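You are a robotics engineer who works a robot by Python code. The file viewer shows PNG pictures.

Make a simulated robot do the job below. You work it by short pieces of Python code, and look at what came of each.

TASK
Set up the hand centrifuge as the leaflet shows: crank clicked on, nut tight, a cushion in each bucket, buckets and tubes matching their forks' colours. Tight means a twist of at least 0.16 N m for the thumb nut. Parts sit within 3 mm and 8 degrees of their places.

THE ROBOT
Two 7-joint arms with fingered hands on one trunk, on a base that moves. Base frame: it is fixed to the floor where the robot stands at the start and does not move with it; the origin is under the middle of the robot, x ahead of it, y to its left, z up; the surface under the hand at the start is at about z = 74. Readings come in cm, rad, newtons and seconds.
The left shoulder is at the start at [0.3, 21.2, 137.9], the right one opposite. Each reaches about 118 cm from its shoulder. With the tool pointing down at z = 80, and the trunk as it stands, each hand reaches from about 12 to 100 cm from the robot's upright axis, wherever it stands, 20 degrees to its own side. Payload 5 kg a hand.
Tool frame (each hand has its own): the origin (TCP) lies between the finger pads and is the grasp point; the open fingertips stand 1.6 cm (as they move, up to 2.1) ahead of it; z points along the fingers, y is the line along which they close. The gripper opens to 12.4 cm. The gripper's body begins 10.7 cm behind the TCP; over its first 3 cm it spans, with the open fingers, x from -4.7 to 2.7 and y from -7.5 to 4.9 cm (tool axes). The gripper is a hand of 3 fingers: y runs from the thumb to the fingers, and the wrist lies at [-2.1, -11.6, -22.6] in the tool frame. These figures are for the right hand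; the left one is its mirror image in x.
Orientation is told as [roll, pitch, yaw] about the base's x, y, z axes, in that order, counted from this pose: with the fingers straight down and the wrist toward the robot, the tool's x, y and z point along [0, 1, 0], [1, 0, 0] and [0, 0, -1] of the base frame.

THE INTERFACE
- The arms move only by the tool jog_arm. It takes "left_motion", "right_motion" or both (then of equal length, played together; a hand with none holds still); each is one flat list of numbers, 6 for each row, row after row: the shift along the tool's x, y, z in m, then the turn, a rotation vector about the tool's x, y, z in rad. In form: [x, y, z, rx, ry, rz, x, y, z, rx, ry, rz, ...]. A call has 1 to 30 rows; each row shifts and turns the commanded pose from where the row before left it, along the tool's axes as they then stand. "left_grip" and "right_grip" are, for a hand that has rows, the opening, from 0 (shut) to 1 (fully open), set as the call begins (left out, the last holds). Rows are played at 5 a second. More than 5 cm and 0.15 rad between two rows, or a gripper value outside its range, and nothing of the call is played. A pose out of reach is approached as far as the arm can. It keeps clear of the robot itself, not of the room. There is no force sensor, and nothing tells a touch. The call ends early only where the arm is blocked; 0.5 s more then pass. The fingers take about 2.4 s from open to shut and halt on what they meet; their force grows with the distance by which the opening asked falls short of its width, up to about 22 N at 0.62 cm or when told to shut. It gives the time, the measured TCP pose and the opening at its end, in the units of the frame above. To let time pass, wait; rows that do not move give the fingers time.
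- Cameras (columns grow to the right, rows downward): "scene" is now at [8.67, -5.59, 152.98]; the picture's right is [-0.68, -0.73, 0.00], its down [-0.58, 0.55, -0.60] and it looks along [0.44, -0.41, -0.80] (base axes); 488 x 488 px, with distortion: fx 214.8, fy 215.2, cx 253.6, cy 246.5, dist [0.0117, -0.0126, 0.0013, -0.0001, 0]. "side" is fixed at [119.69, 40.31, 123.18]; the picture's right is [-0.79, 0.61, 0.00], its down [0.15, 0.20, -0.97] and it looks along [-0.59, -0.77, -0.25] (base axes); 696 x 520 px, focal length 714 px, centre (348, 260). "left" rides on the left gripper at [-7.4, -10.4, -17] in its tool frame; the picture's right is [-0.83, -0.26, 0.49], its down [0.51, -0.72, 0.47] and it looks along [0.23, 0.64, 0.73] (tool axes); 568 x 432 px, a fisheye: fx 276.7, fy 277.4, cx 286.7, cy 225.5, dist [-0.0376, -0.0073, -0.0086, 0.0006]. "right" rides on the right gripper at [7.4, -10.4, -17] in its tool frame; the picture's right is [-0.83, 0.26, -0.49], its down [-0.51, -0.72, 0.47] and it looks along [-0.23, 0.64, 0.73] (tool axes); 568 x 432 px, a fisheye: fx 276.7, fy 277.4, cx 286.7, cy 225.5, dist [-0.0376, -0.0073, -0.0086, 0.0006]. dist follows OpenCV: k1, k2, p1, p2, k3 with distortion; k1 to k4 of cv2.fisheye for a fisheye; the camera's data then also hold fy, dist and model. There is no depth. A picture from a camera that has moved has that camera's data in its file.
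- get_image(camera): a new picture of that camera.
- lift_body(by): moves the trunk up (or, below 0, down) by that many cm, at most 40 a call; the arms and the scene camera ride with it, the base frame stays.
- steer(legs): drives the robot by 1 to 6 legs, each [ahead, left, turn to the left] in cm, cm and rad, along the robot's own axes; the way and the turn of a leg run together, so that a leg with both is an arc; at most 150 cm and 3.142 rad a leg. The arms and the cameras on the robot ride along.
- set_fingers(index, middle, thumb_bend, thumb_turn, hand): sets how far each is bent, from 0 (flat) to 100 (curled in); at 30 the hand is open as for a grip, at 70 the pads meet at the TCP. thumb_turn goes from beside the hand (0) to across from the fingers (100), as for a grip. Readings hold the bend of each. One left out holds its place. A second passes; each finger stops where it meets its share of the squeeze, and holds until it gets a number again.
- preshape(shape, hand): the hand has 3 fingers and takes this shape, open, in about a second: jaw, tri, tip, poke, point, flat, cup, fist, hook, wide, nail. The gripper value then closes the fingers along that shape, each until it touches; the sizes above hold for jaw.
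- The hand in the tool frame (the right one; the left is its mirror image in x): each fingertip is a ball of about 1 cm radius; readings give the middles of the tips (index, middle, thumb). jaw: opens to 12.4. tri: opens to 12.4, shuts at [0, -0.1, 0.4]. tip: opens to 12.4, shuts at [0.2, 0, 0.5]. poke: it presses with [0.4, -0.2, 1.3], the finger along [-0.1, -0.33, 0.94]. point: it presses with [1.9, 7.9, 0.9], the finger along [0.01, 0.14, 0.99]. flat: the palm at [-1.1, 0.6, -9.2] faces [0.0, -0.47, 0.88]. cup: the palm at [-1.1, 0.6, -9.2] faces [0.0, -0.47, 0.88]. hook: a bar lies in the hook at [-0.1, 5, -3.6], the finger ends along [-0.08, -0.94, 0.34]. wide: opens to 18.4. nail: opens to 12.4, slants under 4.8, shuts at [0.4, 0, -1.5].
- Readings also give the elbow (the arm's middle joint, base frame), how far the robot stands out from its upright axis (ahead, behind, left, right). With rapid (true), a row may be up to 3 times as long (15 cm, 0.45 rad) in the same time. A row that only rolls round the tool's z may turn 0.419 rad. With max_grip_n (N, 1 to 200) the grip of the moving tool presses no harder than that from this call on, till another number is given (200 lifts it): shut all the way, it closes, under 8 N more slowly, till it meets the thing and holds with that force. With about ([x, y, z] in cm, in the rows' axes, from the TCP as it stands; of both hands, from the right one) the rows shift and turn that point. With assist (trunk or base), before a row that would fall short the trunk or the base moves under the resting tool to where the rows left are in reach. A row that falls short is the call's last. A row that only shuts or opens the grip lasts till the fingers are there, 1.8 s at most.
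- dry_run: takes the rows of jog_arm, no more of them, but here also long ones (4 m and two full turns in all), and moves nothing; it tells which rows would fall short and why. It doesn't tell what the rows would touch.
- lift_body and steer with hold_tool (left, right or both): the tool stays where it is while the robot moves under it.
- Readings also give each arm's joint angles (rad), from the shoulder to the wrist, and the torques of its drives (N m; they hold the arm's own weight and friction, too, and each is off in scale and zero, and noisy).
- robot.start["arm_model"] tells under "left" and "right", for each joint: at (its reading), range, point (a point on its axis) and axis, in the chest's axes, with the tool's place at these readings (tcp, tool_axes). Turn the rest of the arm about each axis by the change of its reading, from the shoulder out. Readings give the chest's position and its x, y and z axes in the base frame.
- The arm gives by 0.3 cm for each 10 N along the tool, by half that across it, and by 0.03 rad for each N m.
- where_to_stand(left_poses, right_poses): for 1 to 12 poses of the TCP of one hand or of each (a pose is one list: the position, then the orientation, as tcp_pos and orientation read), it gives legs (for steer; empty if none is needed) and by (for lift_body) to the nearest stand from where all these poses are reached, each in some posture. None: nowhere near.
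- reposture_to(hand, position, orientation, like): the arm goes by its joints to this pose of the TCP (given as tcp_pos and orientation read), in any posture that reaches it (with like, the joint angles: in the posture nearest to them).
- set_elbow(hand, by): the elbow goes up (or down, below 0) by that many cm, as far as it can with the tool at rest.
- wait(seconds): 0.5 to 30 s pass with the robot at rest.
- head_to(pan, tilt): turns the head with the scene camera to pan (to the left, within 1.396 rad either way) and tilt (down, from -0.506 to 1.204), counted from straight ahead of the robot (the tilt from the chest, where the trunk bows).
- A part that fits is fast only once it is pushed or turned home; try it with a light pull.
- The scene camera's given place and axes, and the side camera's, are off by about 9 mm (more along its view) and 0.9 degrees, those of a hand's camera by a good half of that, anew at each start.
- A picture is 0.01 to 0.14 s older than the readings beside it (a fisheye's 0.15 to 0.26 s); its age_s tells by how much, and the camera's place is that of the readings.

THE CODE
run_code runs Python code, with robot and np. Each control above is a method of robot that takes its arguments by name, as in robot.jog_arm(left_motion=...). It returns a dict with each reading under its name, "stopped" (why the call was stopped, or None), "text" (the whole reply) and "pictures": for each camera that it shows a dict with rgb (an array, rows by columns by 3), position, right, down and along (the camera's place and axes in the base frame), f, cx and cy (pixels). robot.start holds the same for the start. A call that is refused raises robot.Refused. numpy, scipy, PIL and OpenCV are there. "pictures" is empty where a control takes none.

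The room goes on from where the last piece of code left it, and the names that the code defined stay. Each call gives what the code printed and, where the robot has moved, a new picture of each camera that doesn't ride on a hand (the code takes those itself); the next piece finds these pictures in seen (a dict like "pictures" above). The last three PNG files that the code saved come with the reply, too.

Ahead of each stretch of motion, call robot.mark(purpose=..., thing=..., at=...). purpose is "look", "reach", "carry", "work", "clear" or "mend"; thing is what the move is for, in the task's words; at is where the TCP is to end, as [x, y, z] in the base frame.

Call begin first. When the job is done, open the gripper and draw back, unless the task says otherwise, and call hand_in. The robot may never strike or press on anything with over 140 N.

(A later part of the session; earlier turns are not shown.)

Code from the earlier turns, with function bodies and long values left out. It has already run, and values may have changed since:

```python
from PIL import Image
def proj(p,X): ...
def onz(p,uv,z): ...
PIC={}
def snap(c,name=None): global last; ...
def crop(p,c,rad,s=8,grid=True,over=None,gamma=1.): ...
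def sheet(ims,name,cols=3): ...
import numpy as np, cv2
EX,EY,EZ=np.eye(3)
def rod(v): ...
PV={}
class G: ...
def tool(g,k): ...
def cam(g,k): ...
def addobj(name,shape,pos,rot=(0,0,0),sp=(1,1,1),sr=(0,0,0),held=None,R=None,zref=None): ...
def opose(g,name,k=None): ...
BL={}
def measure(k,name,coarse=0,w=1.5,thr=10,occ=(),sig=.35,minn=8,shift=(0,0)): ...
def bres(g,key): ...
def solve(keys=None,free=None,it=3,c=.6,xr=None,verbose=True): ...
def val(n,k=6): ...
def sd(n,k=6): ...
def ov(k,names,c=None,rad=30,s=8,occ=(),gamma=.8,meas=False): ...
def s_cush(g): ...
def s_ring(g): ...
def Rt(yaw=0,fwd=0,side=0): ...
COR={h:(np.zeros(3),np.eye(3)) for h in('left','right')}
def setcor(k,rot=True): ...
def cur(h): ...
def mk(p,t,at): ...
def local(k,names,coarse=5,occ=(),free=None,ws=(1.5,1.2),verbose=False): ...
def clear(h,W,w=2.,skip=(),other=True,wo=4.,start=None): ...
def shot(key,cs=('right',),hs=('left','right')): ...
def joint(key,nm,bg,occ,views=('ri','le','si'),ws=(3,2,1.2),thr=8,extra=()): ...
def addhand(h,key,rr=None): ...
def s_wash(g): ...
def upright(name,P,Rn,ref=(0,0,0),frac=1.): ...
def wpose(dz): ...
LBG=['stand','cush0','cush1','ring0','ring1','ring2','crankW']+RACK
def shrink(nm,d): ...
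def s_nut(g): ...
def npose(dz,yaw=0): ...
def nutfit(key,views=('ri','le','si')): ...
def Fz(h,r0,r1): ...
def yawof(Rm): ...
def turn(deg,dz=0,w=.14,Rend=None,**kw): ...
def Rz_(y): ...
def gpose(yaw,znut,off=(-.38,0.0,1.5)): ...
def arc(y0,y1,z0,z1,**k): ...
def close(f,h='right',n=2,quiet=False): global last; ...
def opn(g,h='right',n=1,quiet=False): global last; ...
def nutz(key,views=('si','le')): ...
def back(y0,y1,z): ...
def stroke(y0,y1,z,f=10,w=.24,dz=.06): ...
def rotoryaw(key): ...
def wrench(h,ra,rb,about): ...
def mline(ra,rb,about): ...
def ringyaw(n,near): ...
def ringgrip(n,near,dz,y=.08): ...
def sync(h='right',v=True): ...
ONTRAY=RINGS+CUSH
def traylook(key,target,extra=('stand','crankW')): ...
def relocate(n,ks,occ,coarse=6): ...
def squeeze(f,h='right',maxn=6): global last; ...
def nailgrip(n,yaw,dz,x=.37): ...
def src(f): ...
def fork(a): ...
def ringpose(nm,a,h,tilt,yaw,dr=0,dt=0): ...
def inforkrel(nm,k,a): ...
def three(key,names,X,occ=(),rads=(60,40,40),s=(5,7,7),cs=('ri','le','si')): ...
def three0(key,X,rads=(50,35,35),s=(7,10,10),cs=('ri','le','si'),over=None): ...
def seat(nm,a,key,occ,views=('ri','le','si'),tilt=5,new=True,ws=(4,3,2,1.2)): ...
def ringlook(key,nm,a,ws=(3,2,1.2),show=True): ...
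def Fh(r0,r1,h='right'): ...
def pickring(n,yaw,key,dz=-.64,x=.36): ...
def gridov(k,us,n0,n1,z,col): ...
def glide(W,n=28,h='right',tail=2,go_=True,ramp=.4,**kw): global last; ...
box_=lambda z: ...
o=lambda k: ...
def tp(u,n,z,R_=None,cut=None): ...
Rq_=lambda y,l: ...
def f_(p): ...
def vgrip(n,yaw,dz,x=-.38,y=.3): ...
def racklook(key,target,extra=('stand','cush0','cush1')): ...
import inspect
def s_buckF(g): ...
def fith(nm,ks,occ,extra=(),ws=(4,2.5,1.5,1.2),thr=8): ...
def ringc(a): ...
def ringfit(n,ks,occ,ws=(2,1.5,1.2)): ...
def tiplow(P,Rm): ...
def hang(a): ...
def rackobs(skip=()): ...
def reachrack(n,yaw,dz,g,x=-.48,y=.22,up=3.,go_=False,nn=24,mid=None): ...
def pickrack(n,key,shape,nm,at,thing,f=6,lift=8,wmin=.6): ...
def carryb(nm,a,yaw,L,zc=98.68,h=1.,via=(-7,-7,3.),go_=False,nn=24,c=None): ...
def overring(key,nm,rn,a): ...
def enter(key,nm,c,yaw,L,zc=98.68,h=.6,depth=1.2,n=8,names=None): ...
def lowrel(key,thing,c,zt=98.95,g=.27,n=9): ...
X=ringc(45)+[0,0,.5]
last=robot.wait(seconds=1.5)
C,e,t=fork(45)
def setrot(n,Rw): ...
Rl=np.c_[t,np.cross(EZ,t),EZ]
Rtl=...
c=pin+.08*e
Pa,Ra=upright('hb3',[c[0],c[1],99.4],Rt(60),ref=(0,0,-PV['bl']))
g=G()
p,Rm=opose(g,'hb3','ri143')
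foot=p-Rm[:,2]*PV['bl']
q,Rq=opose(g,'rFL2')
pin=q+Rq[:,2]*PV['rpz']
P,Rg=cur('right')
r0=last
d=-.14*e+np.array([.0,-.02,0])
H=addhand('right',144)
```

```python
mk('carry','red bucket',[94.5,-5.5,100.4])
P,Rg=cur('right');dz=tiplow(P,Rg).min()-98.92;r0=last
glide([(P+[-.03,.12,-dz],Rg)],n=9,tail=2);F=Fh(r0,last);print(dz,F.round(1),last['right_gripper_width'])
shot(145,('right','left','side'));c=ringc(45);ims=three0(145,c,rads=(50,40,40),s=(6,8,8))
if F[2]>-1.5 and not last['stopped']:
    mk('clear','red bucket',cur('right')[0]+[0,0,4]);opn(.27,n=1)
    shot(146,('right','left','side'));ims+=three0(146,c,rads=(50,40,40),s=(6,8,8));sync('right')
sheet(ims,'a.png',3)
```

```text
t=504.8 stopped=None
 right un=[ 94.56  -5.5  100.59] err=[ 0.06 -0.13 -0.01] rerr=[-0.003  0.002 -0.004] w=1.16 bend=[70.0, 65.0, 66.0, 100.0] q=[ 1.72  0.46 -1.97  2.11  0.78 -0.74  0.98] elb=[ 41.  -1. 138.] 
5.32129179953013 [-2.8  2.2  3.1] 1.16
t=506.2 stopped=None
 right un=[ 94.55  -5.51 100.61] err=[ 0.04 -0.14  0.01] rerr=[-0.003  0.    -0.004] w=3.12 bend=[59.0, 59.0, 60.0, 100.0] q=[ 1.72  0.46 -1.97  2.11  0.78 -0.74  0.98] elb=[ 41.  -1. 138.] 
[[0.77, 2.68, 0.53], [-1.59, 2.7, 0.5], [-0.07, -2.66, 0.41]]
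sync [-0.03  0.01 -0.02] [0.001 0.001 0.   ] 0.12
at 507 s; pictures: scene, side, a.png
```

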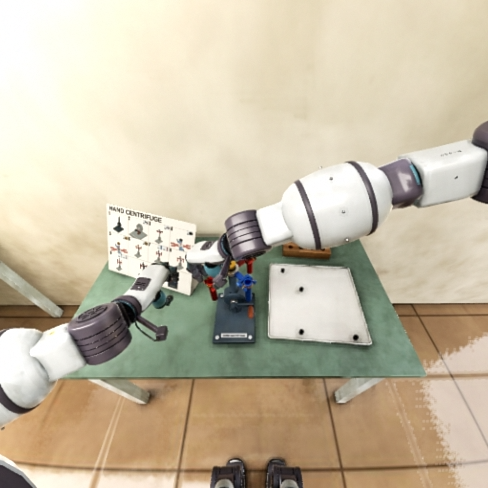

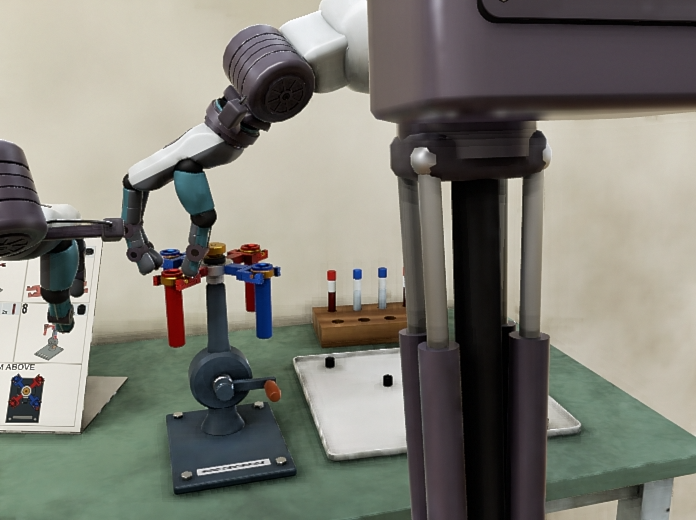

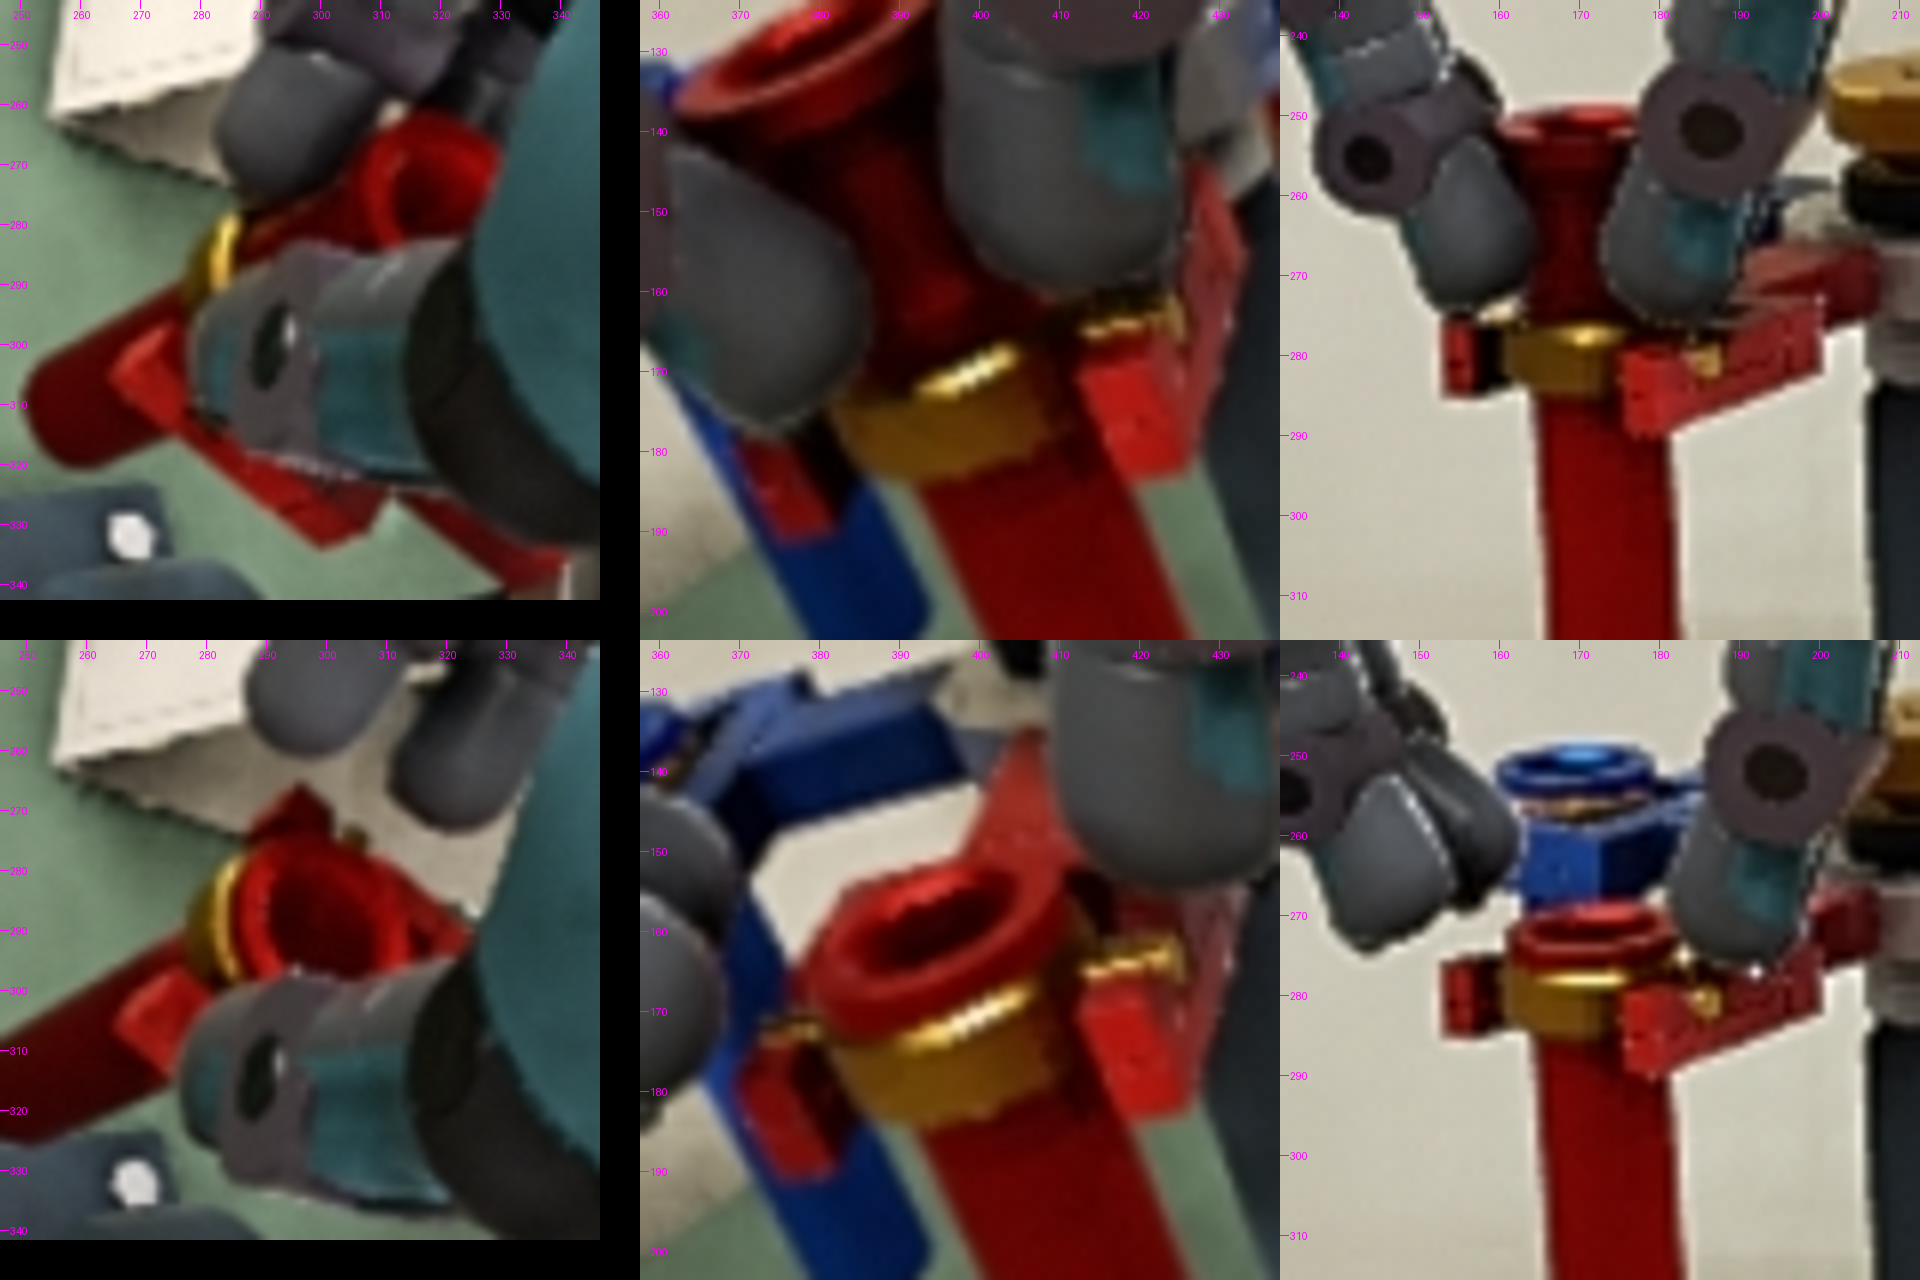

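```python
hang(45)
BN={45:'bFL',135:'bFR',225:'bBR',315:'bBL'};RNM={45:'rFL2',135:'rFR',225:'rBR',315:'rBL'}
for a,n in BN.items():
    q=opose(G(),RNM[a])[0];addobj(n,s_buckF,[q[0],q[1],99.1],sp=(.25,.25,.12),sr=(.04,.04,0))
def fitb(n,ks,occ,ws=(2,1.5,1.2),keep=False):
    if not keep:
        for kk in [k for k in BL if k[1]==n]: BL.pop(kk)
    for w in ws:
        for k in ks: measure(k,n,w=w,occ=occ)
        solve([k for k in BL if k[1]==n],lambda x:x.startswith(n+'.'),verbose=False)
    p,Rm=opose(G(),n);print(n,p.round(2),Rm[:,2].round(3),sd(n)[:3],[(k,len(BL[(k,n)]['i']),float(np.median(np.abs(bres(G(),(k,n)))).round(2))) for k in ks if (k,n) in BL])
H=addhand('right',146)
local('ri146',['rotorW'],coarse=3,occ=[H,'nutW']+list(BN.values()))
for a,n in BN.items(): fitb(n,['ri146','le146','si146'],[H,'nutW','rotorW','stand']+[x for x in BN.values() if x!=n]+list(RNM.values()))
def cgrip(n,yaw,hc=1.15,x=-.45,y=.2,tl=.05):
    Rn=Rt(yaw);z=Rn@np.array([0,tl,-1.])/np.hypot(tl,1);v=np.cross(z,EZ);s=np.linalg.norm(v);Rg=rod(v/s*np.arcsin(s))@Rn
    return opose(G(),n)[0]+[0,0,hc]-Rg@[x,y,.385],Rg
for n in ONTRAY: print(n,val(n)[:3],sd(n)[:3])
COR['right']=(np.array([-.05,-.03,-.05]),np.eye(3))
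P,Rc=cur('right');Pg,Rg=cgrip('cush2',45)
W=[(P+[0,0,4.8],Rc,2.5),(np.array([76,-2,105.]),Rt(52),8),(Pg+[0,0,13],Rg,8),(Pg+[0,0,2.0],Rg)]
clear('right',W[1:],w=3,start=W[0][:2]);glide(W,n=24,go_=False)
Xc=np.array([88.65,-11.45,97.])
sheet([ov(k,list(BN.values()),c=proj(cam(G(),k),Xc[None])[0],rad=r_,s=s_,occ=[H,'nutW','rotorW']) for k,r_,s_ in(('le146',110,4),('si146',80,5))],'a.png',2)
```

```text
bFL [94.29 -6.11 99.06] [-0.01  -0.001  1.   ] [0.012 0.018 0.012] [('ri146', 50, 0.36), ('le146', 75, 0.36), ('si146', 93, 0.59)]
bFR [83.25 -5.9  99.22] [-0.003  0.002  1.   ] [0.009 0.012 0.01 ] [('ri146', 75, 0.19), ('le146', 104, 0.2), ('si146', 113, 0.29)]
bBR [ 83.1  -16.69  99.2 ] [0.008 0.047 0.999] [0.018 0.043 0.025] [('ri146', 89, 0.49), ('le146', 31, 0.3), ('si146', 92, 0.22)]
bBL [ 94.1  -17.07  99.12] [0.003 0.02  1.   ] [0.039 0.147 0.043] [('le146', 33, 0.12), ('si146', 46, 0.45)]
cush0 [ 68.582 -28.898   0.   ] [0.032 0.043 0.   ]
cush1 [ 61.664 -19.003   0.   ] [0.028 0.038 0.   ]
cush2 [64.448 -1.214  0.   ] [0.032 0.039 0.   ]
cush3 [45.693  0.7    0.   ] [0.036 0.043 0.   ]
{'column': (4.2, 5, [89.0, -4.0, 105.0]), 'rotor': (4.5, 5, [79.0, -3.0, 104.0]), 'hang': (4.1, 5, [81.0, -3.0, 105.0]), 'table': (1.9, 10, [65.0, -1.0, 78.0]), 'other': (5.7, 1, [94.0, -5.0, 105.0])}
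max step [3.335 0.026] every row is in reach
at 507 s; pictures: scene, side, a.png
```

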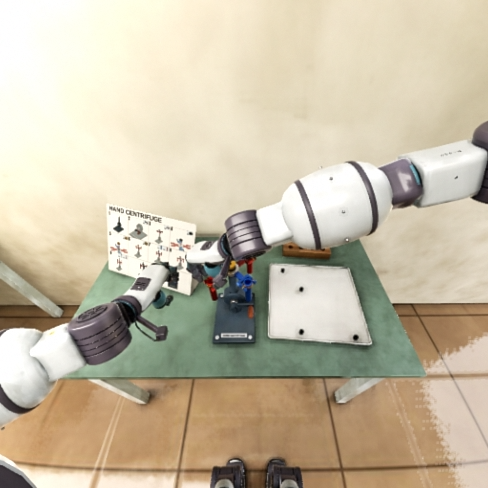

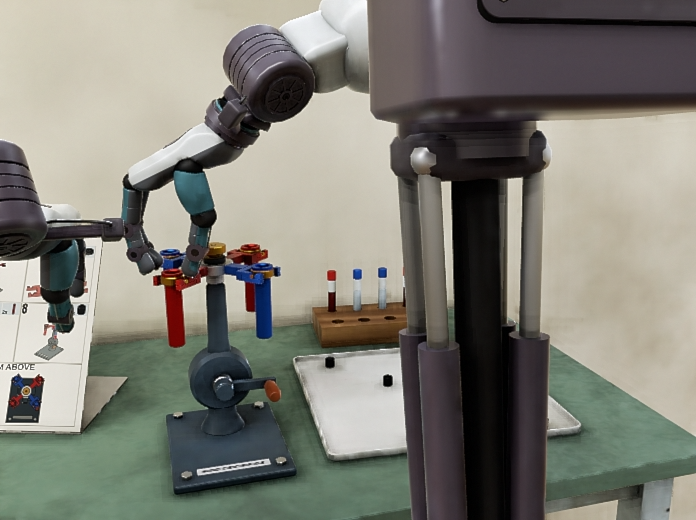

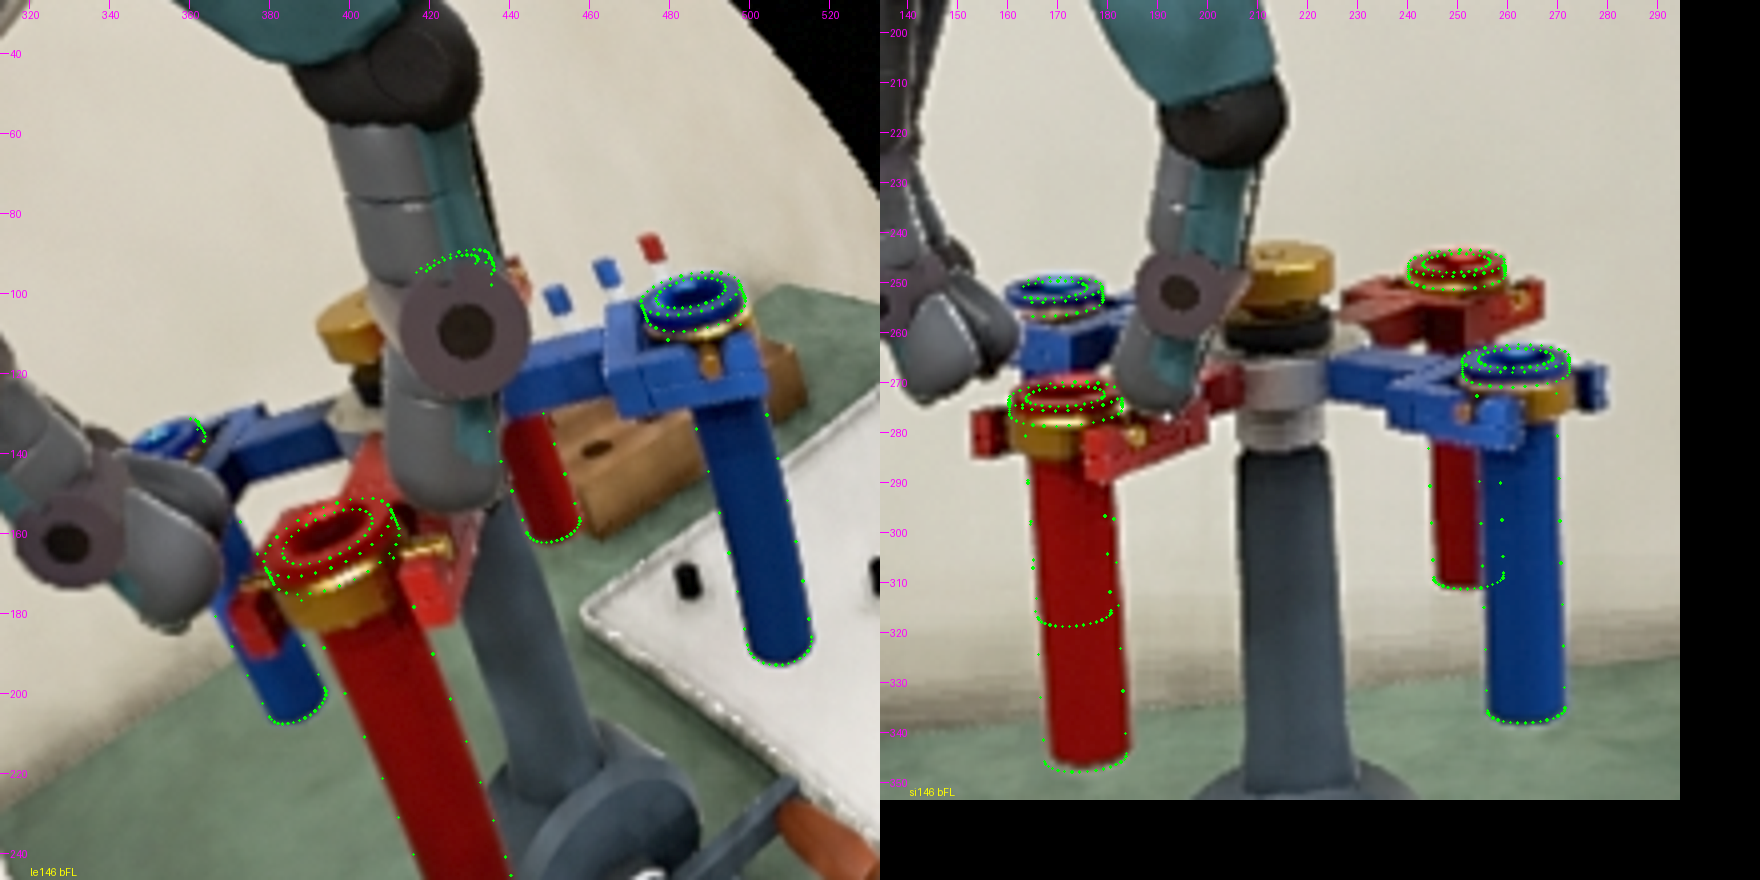

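```python
mk('reach','cushion',Pg)
glide(W,n=24,tail=3,rg=.20)
shot(147,('right','left','side'))
H=traylook(147,'cush2');print(last['right_fingertips'])
g=G();X=opose(g,'cush2')[0];P,Rm=tool(g,'ri147');print('in tool',(Rm.T@(X+[0,0,1.15]-P)).round(2))
sheet([ov('ri147',['cush2'],c=proj(cam(G(),'ri147'),X[None])[0],rad=45,s=8,occ=[H]),Image.fromarray(PIC['ri147']['rgb'])],'a.png',3)
```

```text
t=512.8 stopped=None
 right un=[64.76 -0.87 78.  ] err=[ 0.1  -0.16 -0.05] rerr=[ 0.002 -0.002  0.003] w=2.47 bend=[63.0, 62.0, 62.0, 100.0] q=[ 1.28  1.03 -2.05  2.08  0.15 -0.49  1.09] elb=[ 20.  18. 126.] 
cush2 [64.444 -1.214  0.     0.     0.     0.   ] T [-0.06   0.058 -0.002  0.003  0.     0.   ]
[[0.76, 2.06, 0.43], [-1.63, 2.21, 0.57], [0.05, -2.28, 0.33]]
in tool [-0.52 -0.01  2.39]
at 513 s; pictures: scene, side, a.png
```

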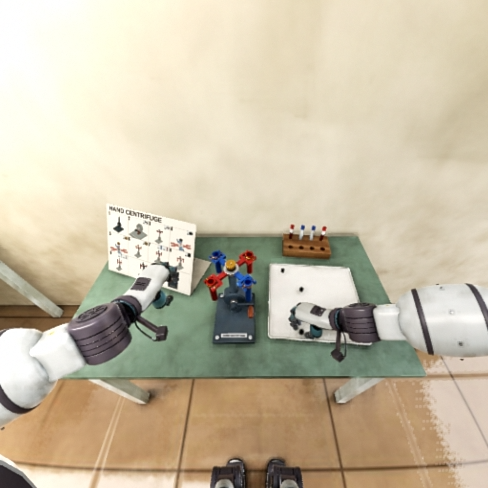

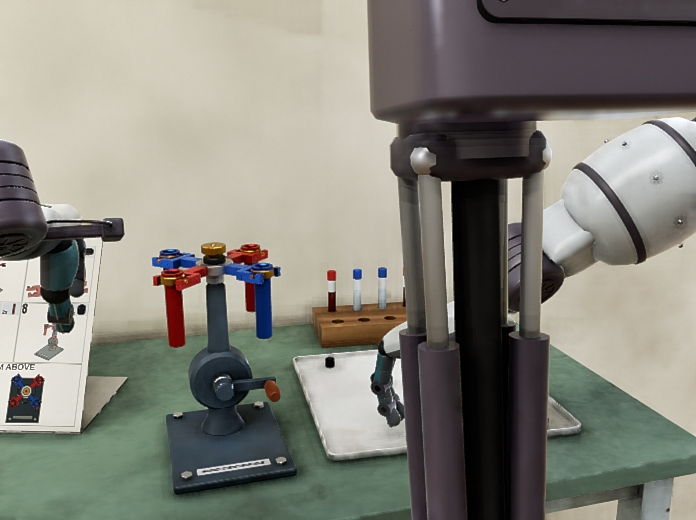

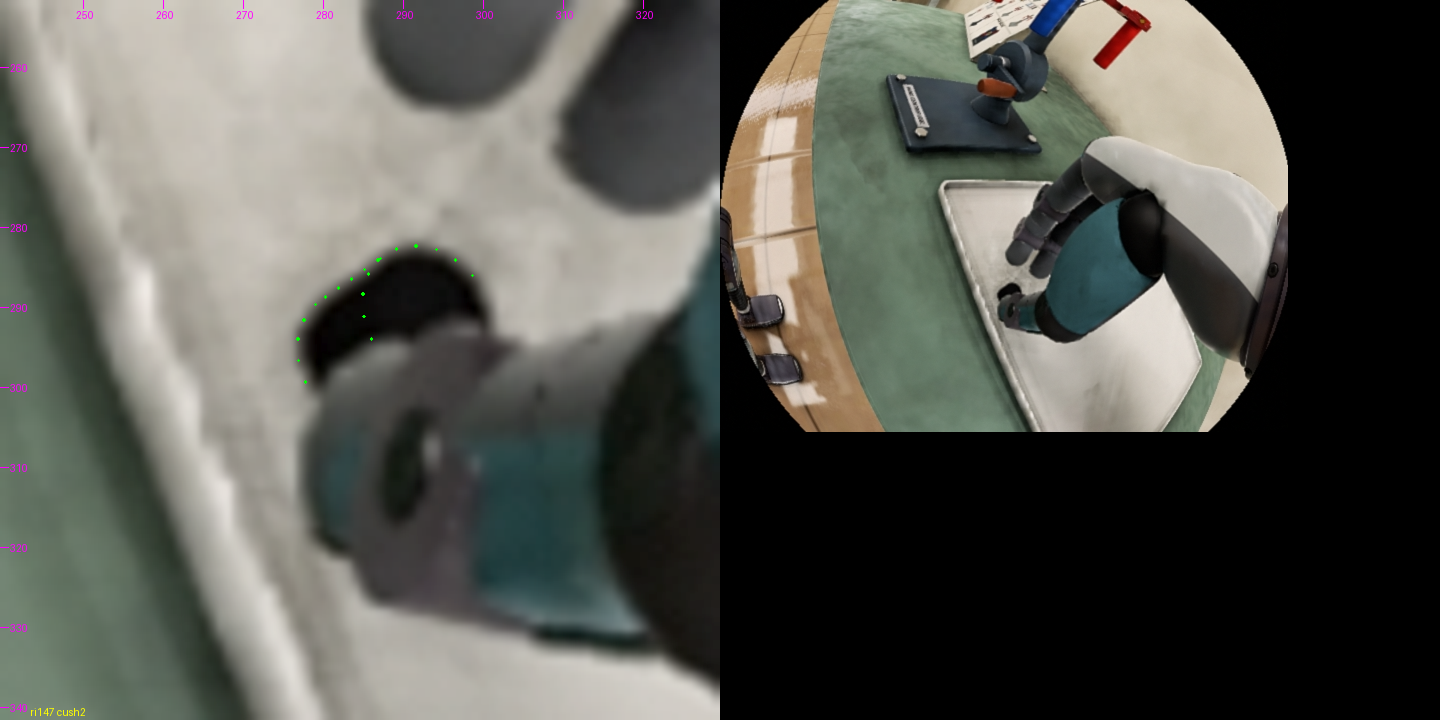

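```python
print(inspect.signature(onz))
try: print([onz(cam(G(),'ri147'),np.array(q,float),75.3).round(2) for q in((258,288),(270,320),(277,338))])
except Exception as ex: print(ex)
def cdown(key,n,yaw,hc=1.13):
    setcor('ri%d'%(key-1));Pg,Rg=cgrip(n,yaw,hc=hc);r0=last
    glide([(Pg+[0,0,1.2],Rg,.4),(Pg,Rg)],n=6,tail=2);print(Fh(r0,last).round(1))
    shot(key,('right','left','side'));H=traylook(key,n)
    g=G();X=opose(g,n)[0];P,Rm=tool(g,'ri%d'%key);T=np.array(last['right_fingertips'])
    print('in tool',(Rm.T@(X+[0,0,hc]-P)).round(2),'tips above floor',((P+T@Rm.T)[:,2]-X[2]).round(2))
    sheet([ov(c+str(key),[n],c=proj(cam(G(),c+str(key)),X[None]+[0,0,1])[0],rad=r_,s=s_,occ=[H]) for c,r_,s_ in(('ri',40,8),('le',26,12),('si',26,12))],'a.png',3)
cdown(148,'cush2',45)
```

```text
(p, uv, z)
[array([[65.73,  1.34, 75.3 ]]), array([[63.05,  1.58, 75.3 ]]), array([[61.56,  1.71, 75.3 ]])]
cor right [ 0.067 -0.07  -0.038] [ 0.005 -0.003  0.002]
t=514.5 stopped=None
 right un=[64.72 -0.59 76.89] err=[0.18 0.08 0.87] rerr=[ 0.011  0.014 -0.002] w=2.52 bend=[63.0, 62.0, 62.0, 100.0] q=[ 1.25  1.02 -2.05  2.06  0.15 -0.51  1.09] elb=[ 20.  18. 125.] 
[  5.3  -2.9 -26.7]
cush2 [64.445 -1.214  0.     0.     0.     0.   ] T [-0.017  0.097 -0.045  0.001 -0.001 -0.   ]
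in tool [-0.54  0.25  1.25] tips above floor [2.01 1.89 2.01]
at 515 s; pictures: scene, side, a.png
```

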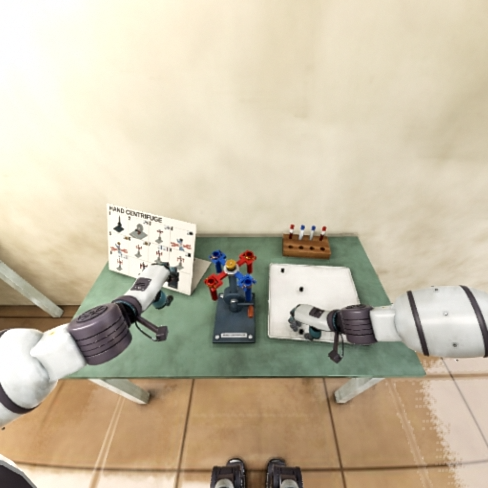

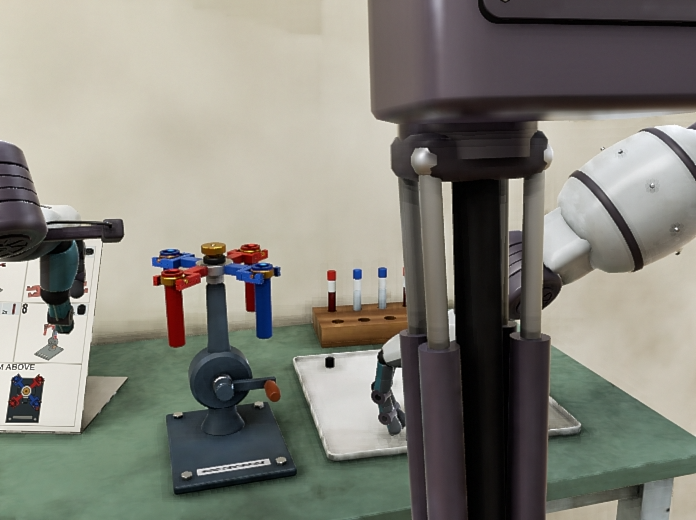

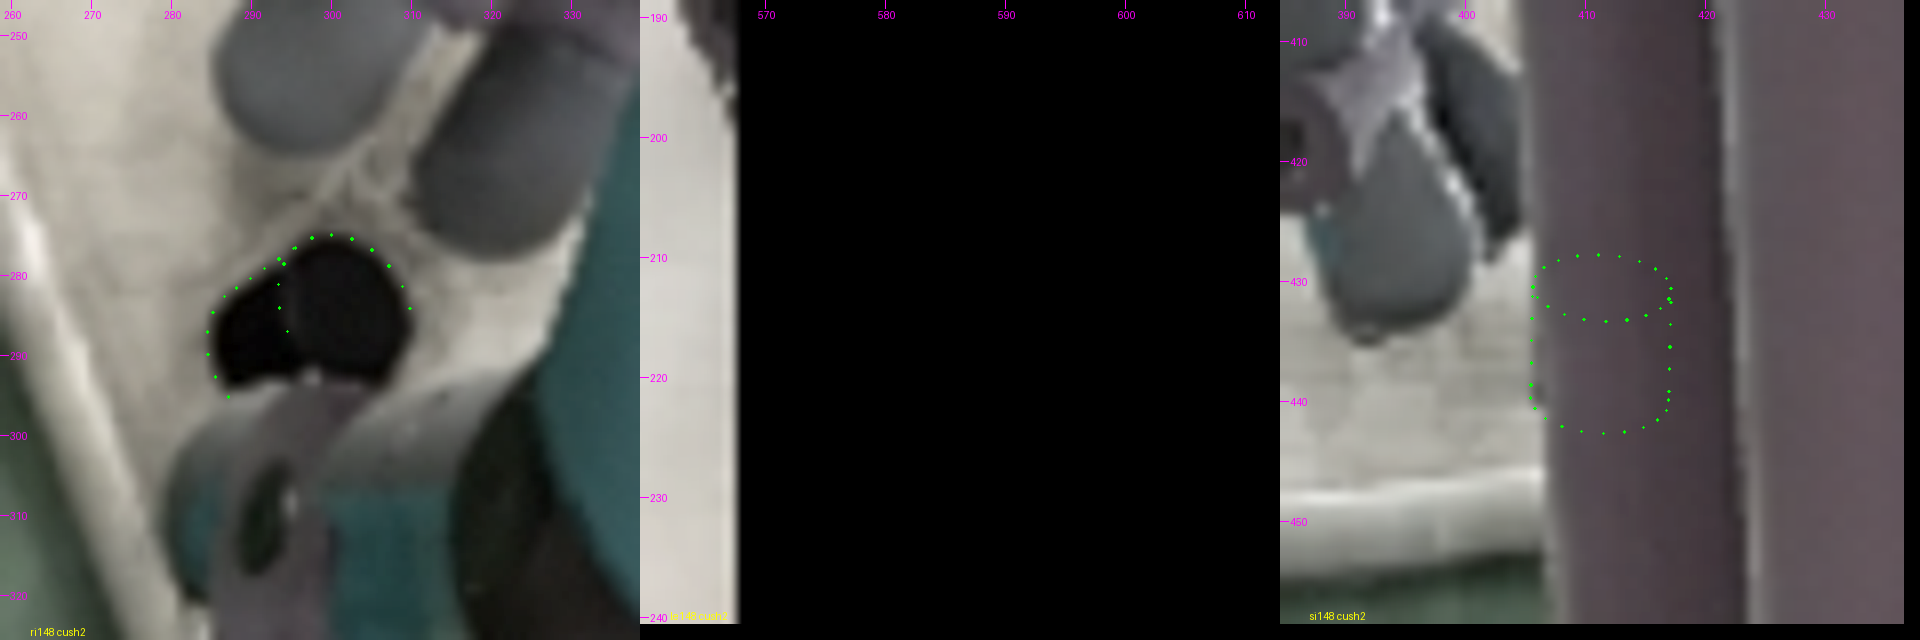

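```python
Pg,Rg=cgrip('cush2',80,hc=1.13);P,Rc=cur('right')
W=[(P+[0,0,1.7],Rc,.5),(Pg+[0,0,1.6],Rg)]
glide(W,n=12,go_=False);glide(W+[(Pg,Rg)],n=12,go_=False)
mk('mend','cushion',Pg)
glide(W,n=12,tail=3)
shot(149,('right','left','side'));snap('scene','sc149')
H=traylook(149,'cush2');print(last['right_fingertips'])
g=G();X=opose(g,'cush2')[0];P,Rm=tool(g,'ri149');print('in tool',(Rm.T@(X+[0,0,1.15]-P)).round(2))
sheet([ov('ri149',['cush2'],c=proj(cam(G(),'ri149'),X[None])[0],rad=60,s=6,occ=[H]),crop(PIC['sc149'],(320,305),60,6)],'a.png',3)
```

```text
max step [0.691 0.085] every row is in reach
max step [0.732 0.09 ] every row is in reach
t=517.6 stopped=None
 right un=[64.31 -0.88 77.71] err=[ 0.07 -0.22  0.09] rerr=[-0.002 -0.002 -0.002] w=2.60 bend=[63.0, 62.0, 61.0, 100.0] q=[ 1.69  0.8  -2.55  1.93  0.3   0.02  0.75] elb=[ 27.   8. 135.] 
cush2 [64.445 -1.214  0.     0.     0.     0.   ] T [-0.055  0.04  -0.092  0.    -0.    -0.   ]
[[0.76, 2.06, 0.43], [-1.63, 2.21, 0.57], [0.0, -2.39, 0.33]]
in tool [-0.35  0.1   1.99]
at 518 s; pictures: scene, side, a.png
```

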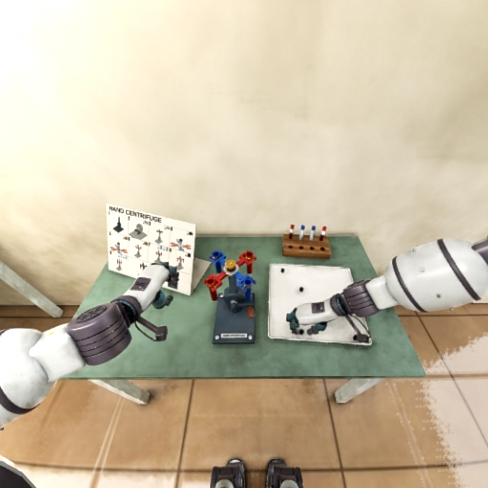

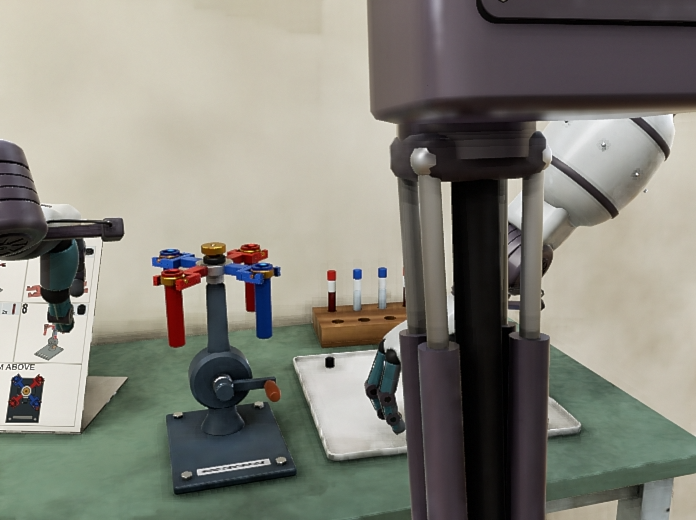

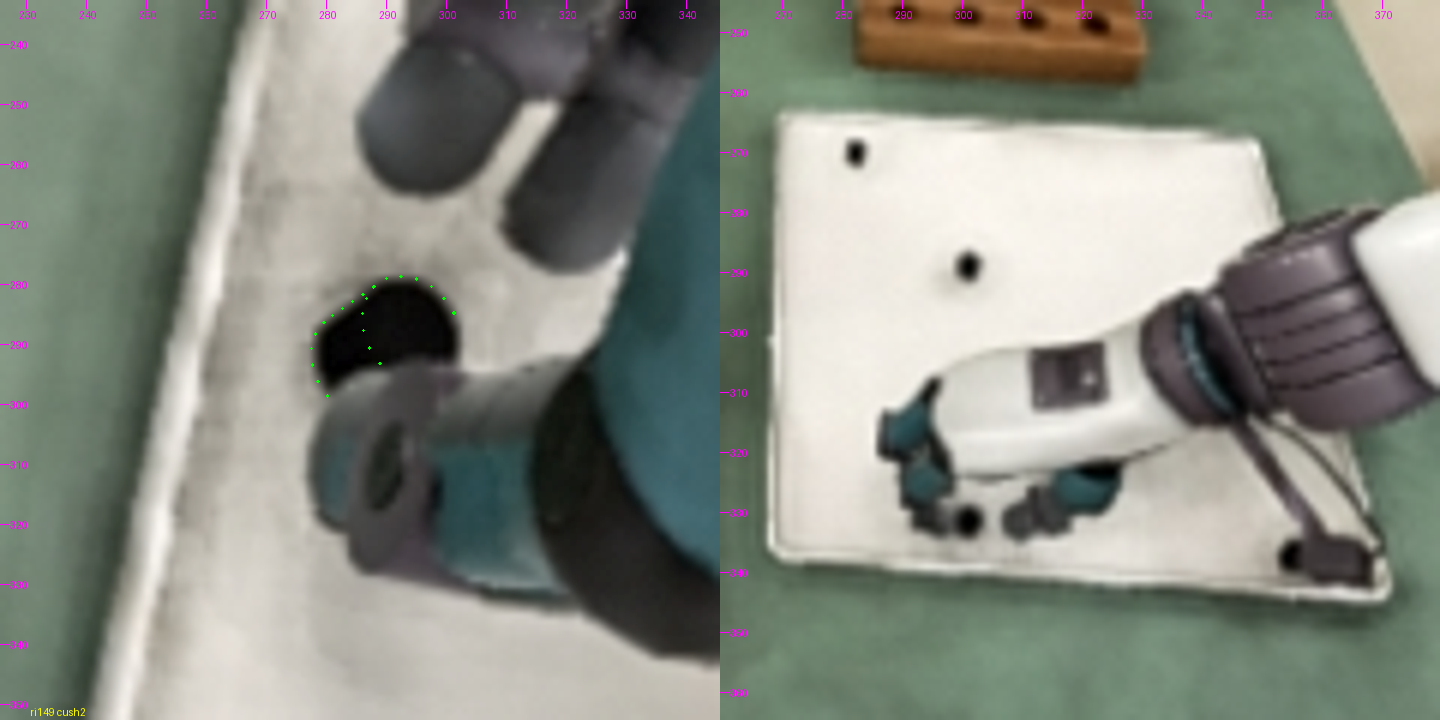

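```python
g=G();ci=cam(g,'ri149');cs=cam(g,'sc149')
fr=np.array([onz(ci,np.array(q,float),75.3)[0] for q in((269,240),(263,280),(256,315),(250,350))]);print('front rim inner',fr.round(2))
cor=np.array([onz(cs,np.array(q,float),75.3)[0] for q in((269.5,264),(349,268),(370.5,344),(268,337.5))]);print('corners',cor.round(1))
print([(n,onz(cs,np.array(q,float),75.2)[0].round(1)) for n,q in(('c0',(282,270)),('c1',(301,289)),('c2',(301,331.5)))])
setcor('ri149');Pg,Rg=cgrip('cush2',80,hc=1.13);T=np.array(last['right_fingertips']);print((Pg+T@Rg.T).round(2))
```

```text
front rim inner [[68.38  1.28 75.3 ]
 [64.51  1.32 75.3 ]
 [61.52  1.5  75.3 ]
 [58.8   1.6  75.3 ]]
corners [[ 72.9 -33.6  75.3]
 [ 36.  -31.2  75.3]
 [ 39.1   2.9  75.3]
 [ 75.3   0.6  75.3]]
[('c0', array([ 67.3, -30.1,  75.2])), ('c1', array([ 60.1, -19.9,  75.2])), ('c2', array([63. , -1.6, 75.2]))]
cor right [ 0.068 -0.156 -0.01 ] [-0.002 -0.003 -0.003]
[[66.49 -0.35 75.65]
 [66.23 -2.73 75.52]
 [61.97 -0.32 75.53]]
at 518 s; pictures: none, as the robot has not moved
```

```python
mk('reach','cushion',Pg)
def cdown(key,n,yaw,hc=1.15):
    setcor('ri%d'%(key-1));Pg,Rg=cgrip(n,yaw,hc=hc);r0=last
    glide([(Pg+[0,0,1.0],Rg,.4),(Pg,Rg)],n=6,tail=2);print(Fh(r0,last).round(1))
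    shot(key,('right','left','side'));H=traylook(key,n)
    g=G();X=opose(g,n)[0];P,Rm=tool(g,'ri%d'%key);T=np.array(last['right_fingertips'])
    print('in tool',(Rm.T@(X+[0,0,hc]-P)).round(2),'tips above floor',((P+T@Rm.T)[:,2]-X[2]).round(2))
    sheet([ov(c+str(key),[n],c=proj(cam(G(),c+str(key)),X[None]+[0,0,1])[0],rad=r_,s=s_,occ=[H]) for c,r_,s_ in(('ri',40,8),('le',26,12),('si',26,12))],'a.png',3)
cdown(150,'cush2',80)
```

```text
cor right [ 0.068 -0.156 -0.01 ] [-0.002 -0.003 -0.003]
t=519.6 stopped=None
 right un=[64.25 -0.73 76.17] err=[ 0.01 -0.16  0.16] rerr=[-0.003  0.     0.   ] w=2.28 bend=[63.0, 62.0, 63.0, 100.0] q=[ 1.66  0.79 -2.55  1.9   0.3   0.04  0.75] elb=[ 27.   8. 134.] 
[-1.1  0.8 -1.6]
cush2 [64.445 -1.214  0.     0.     0.     0.   ] T [-0.072  0.011 -0.127  0.003 -0.     0.001]
in tool [-0.48  0.24  0.44] tips above floor [1.25 1.11 1.05]
at 520 s; pictures: scene, side, a.png
```

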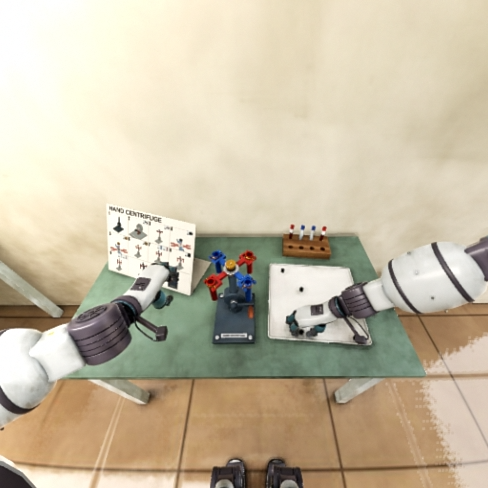

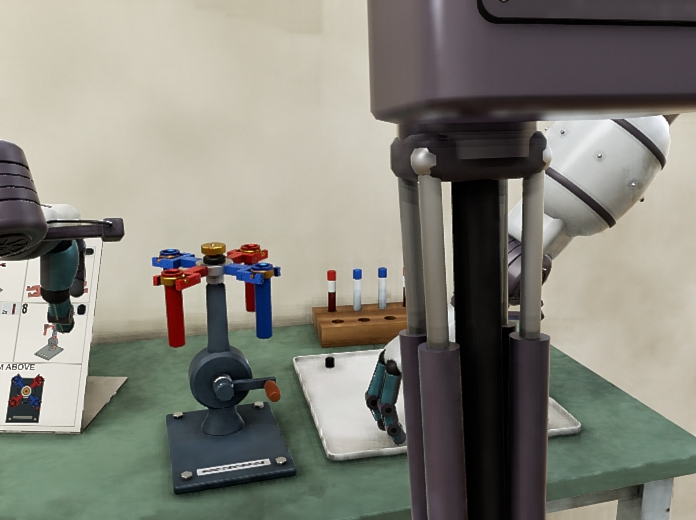

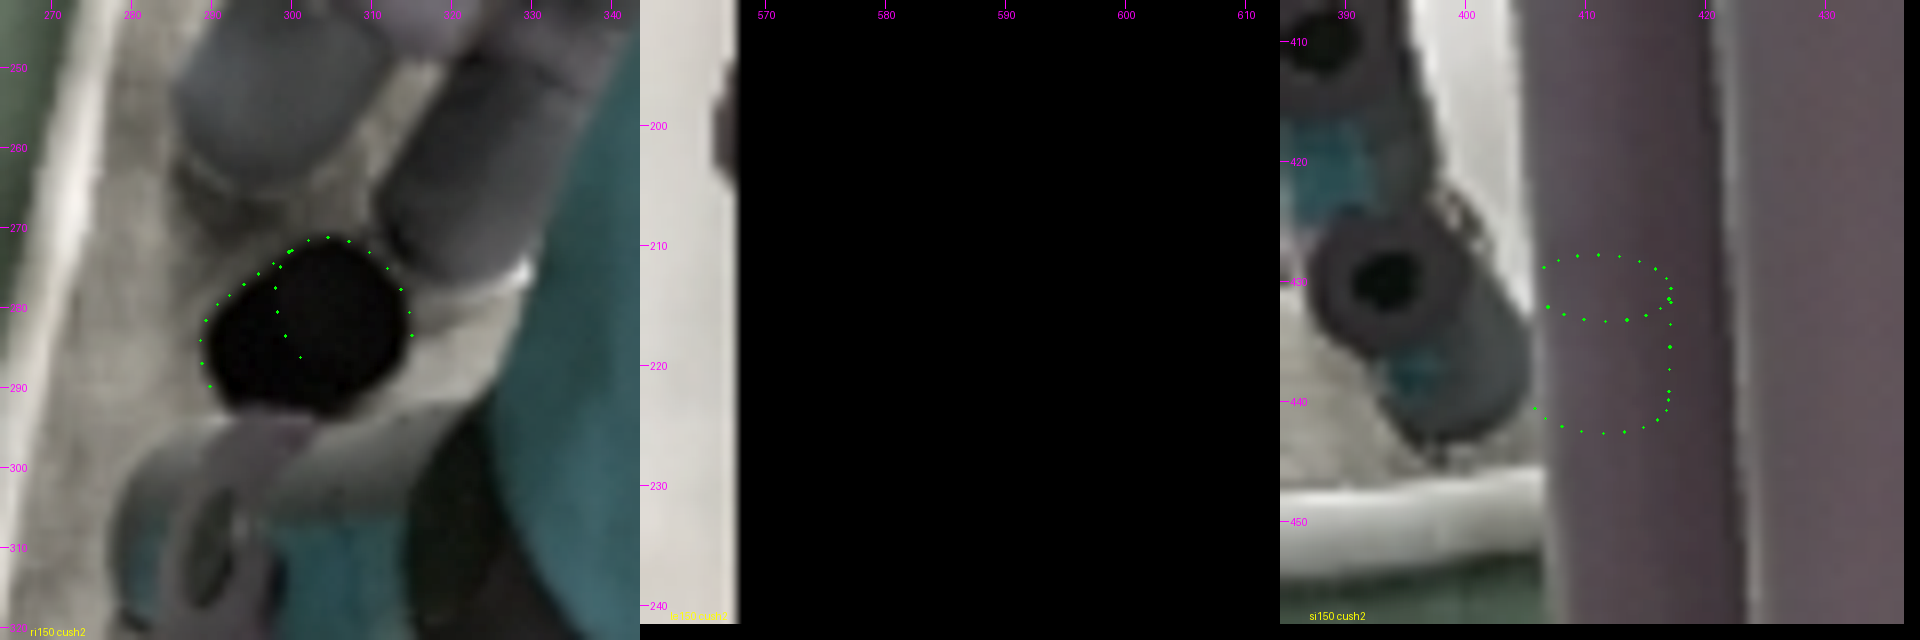

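```python
def pickc(key,n,nm,at,f=5,lift=3.):
    g=G();P,Rm=tool(g,'ri%d'%(key-1));a,b=opose(g,n)
    squeeze(f);shot(key,('right','side'));sync('right')
    ims=[crop(PIC['ri%d'%key],(303,282),40,8)]
    w=last['right_gripper_width']
    if w>.45:
        mk('carry','cushion',at);ONTRAY.remove(n)
        if n in LBG: LBG.remove(n)
        P1,Rg=cur('right');glide([(P1+[0,0,lift],Rg)],n=6,tail=2);print(last['right_fingertips'])
        shot(key+1,('right','left','side'));H=addhand('right',key+1)
        addobj(nm,s_cush,Rm.T@(a-P),sp=(.25,.25,.08),sr=(.08,.08,0),held='right',R=Rm.T@b)
        ims+=[crop(PIC['ri%d'%(key+1)],(303,282),40,8),ov('ri%d'%(key+1),[nm],c=(303,282),rad=40,s=8)]
    sheet(ims,'a.png',3)
pickc(151,'cush2','hc2',[94.4,-5.7,100.5])
```

```text
squeeze [0.08, 0.04] 521.7 [[0.96, 0.85, 0.58], [-1.66, 1.19, 0.61], [0.04, -1.43, 0.35]]
sync [ 0.06 -0.13 -0.  ] [-0.001 -0.    -0.   ] 0.11
at 522 s; pictures: scene, side, a.png
```

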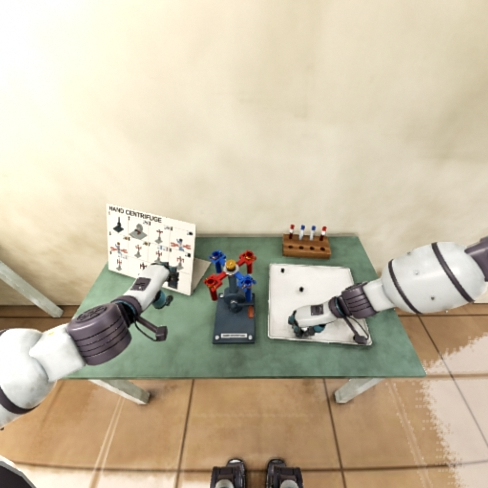

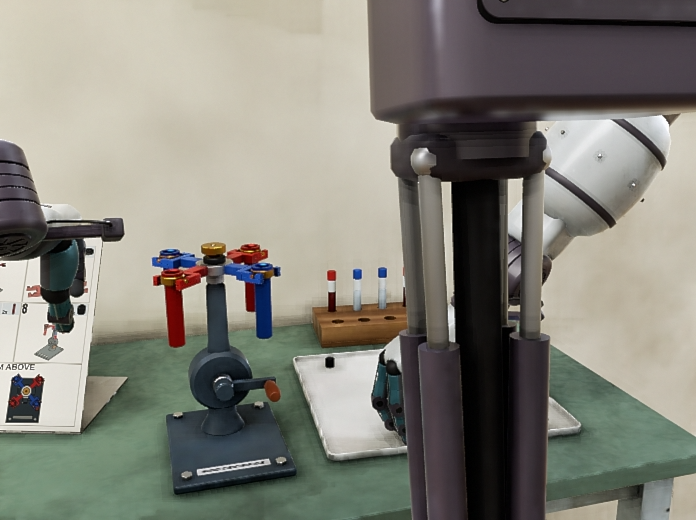

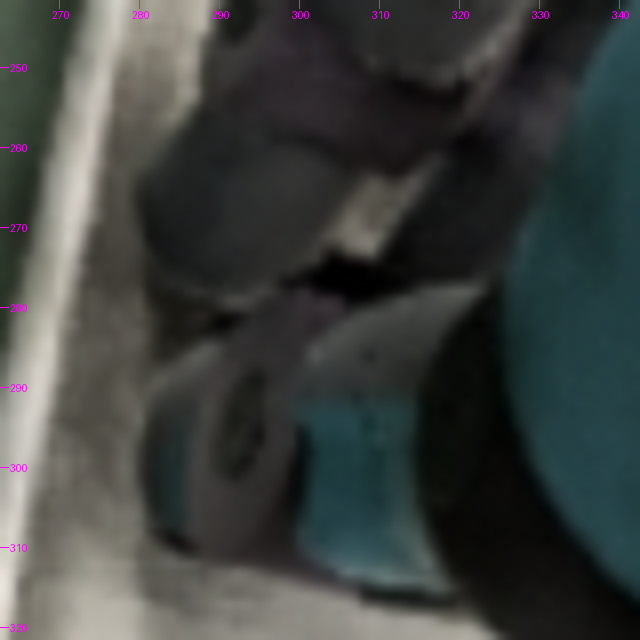

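```python
def circ3(T):
    T=np.array(T)[:,:2];A=2*(T[1:]-T[0]);b=(T[1:]**2).sum(1)-(T[0]**2).sum();c=np.linalg.solve(A,b);return c.round(2),round(float(np.linalg.norm(T[0]-c)),2)
print(circ3(last['right_fingertips']))
n='cush2';nm='hc2';g=G();P,Rm=tool(g,'ri150');a,b=opose(g,n)
mk('carry','cushion',[94.4,-5.7,100.5]);ONTRAY.remove(n)
P1,Rg=cur('right');glide([(P1+[0,0,2.5],Rg,1.5),(P1+[3,-1.5,5.5],Rg)],n=9,tail=2);print(last['right_fingertips'],circ3(last['right_fingertips']))
shot(152,('right','left','side'));H=addhand('right',152)
addobj(nm,s_cush,Rm.T@(a-P),sp=(.25,.25,.08),sr=(.08,.08,0),held='right',R=Rm.T@b)
X=opose(G(),nm,'ri152')[0]+[0,0,.7]
sheet(three0(152,X,rads=(30,25,25),s=(10,12,12))+three(152,[nm],X,rads=(30,25,25),s=(10,12,12)),'a.png',3)
```

```text
(array([-0.47,  0.1 ]), 1.61)
t=524.0 stopped=None
 right un=[67.27 -2.27 81.44] err=[-0.03 -0.06 -0.07] rerr=[ 0.002 -0.001  0.003] w=0.20 bend=[70.0, 68.0, 69.0, 100.0] q=[ 1.77  0.75 -2.57  1.97 -0.71  0.02  1.86] elb=[ 28.   6. 138.] 
[[0.92, 0.83, 0.54], [-1.71, 1.15, 0.49], [0.07, -1.4, 0.42]] (array([-0.5,  0.1]), 1.6)
at 524 s; pictures: scene, side, a.png
```

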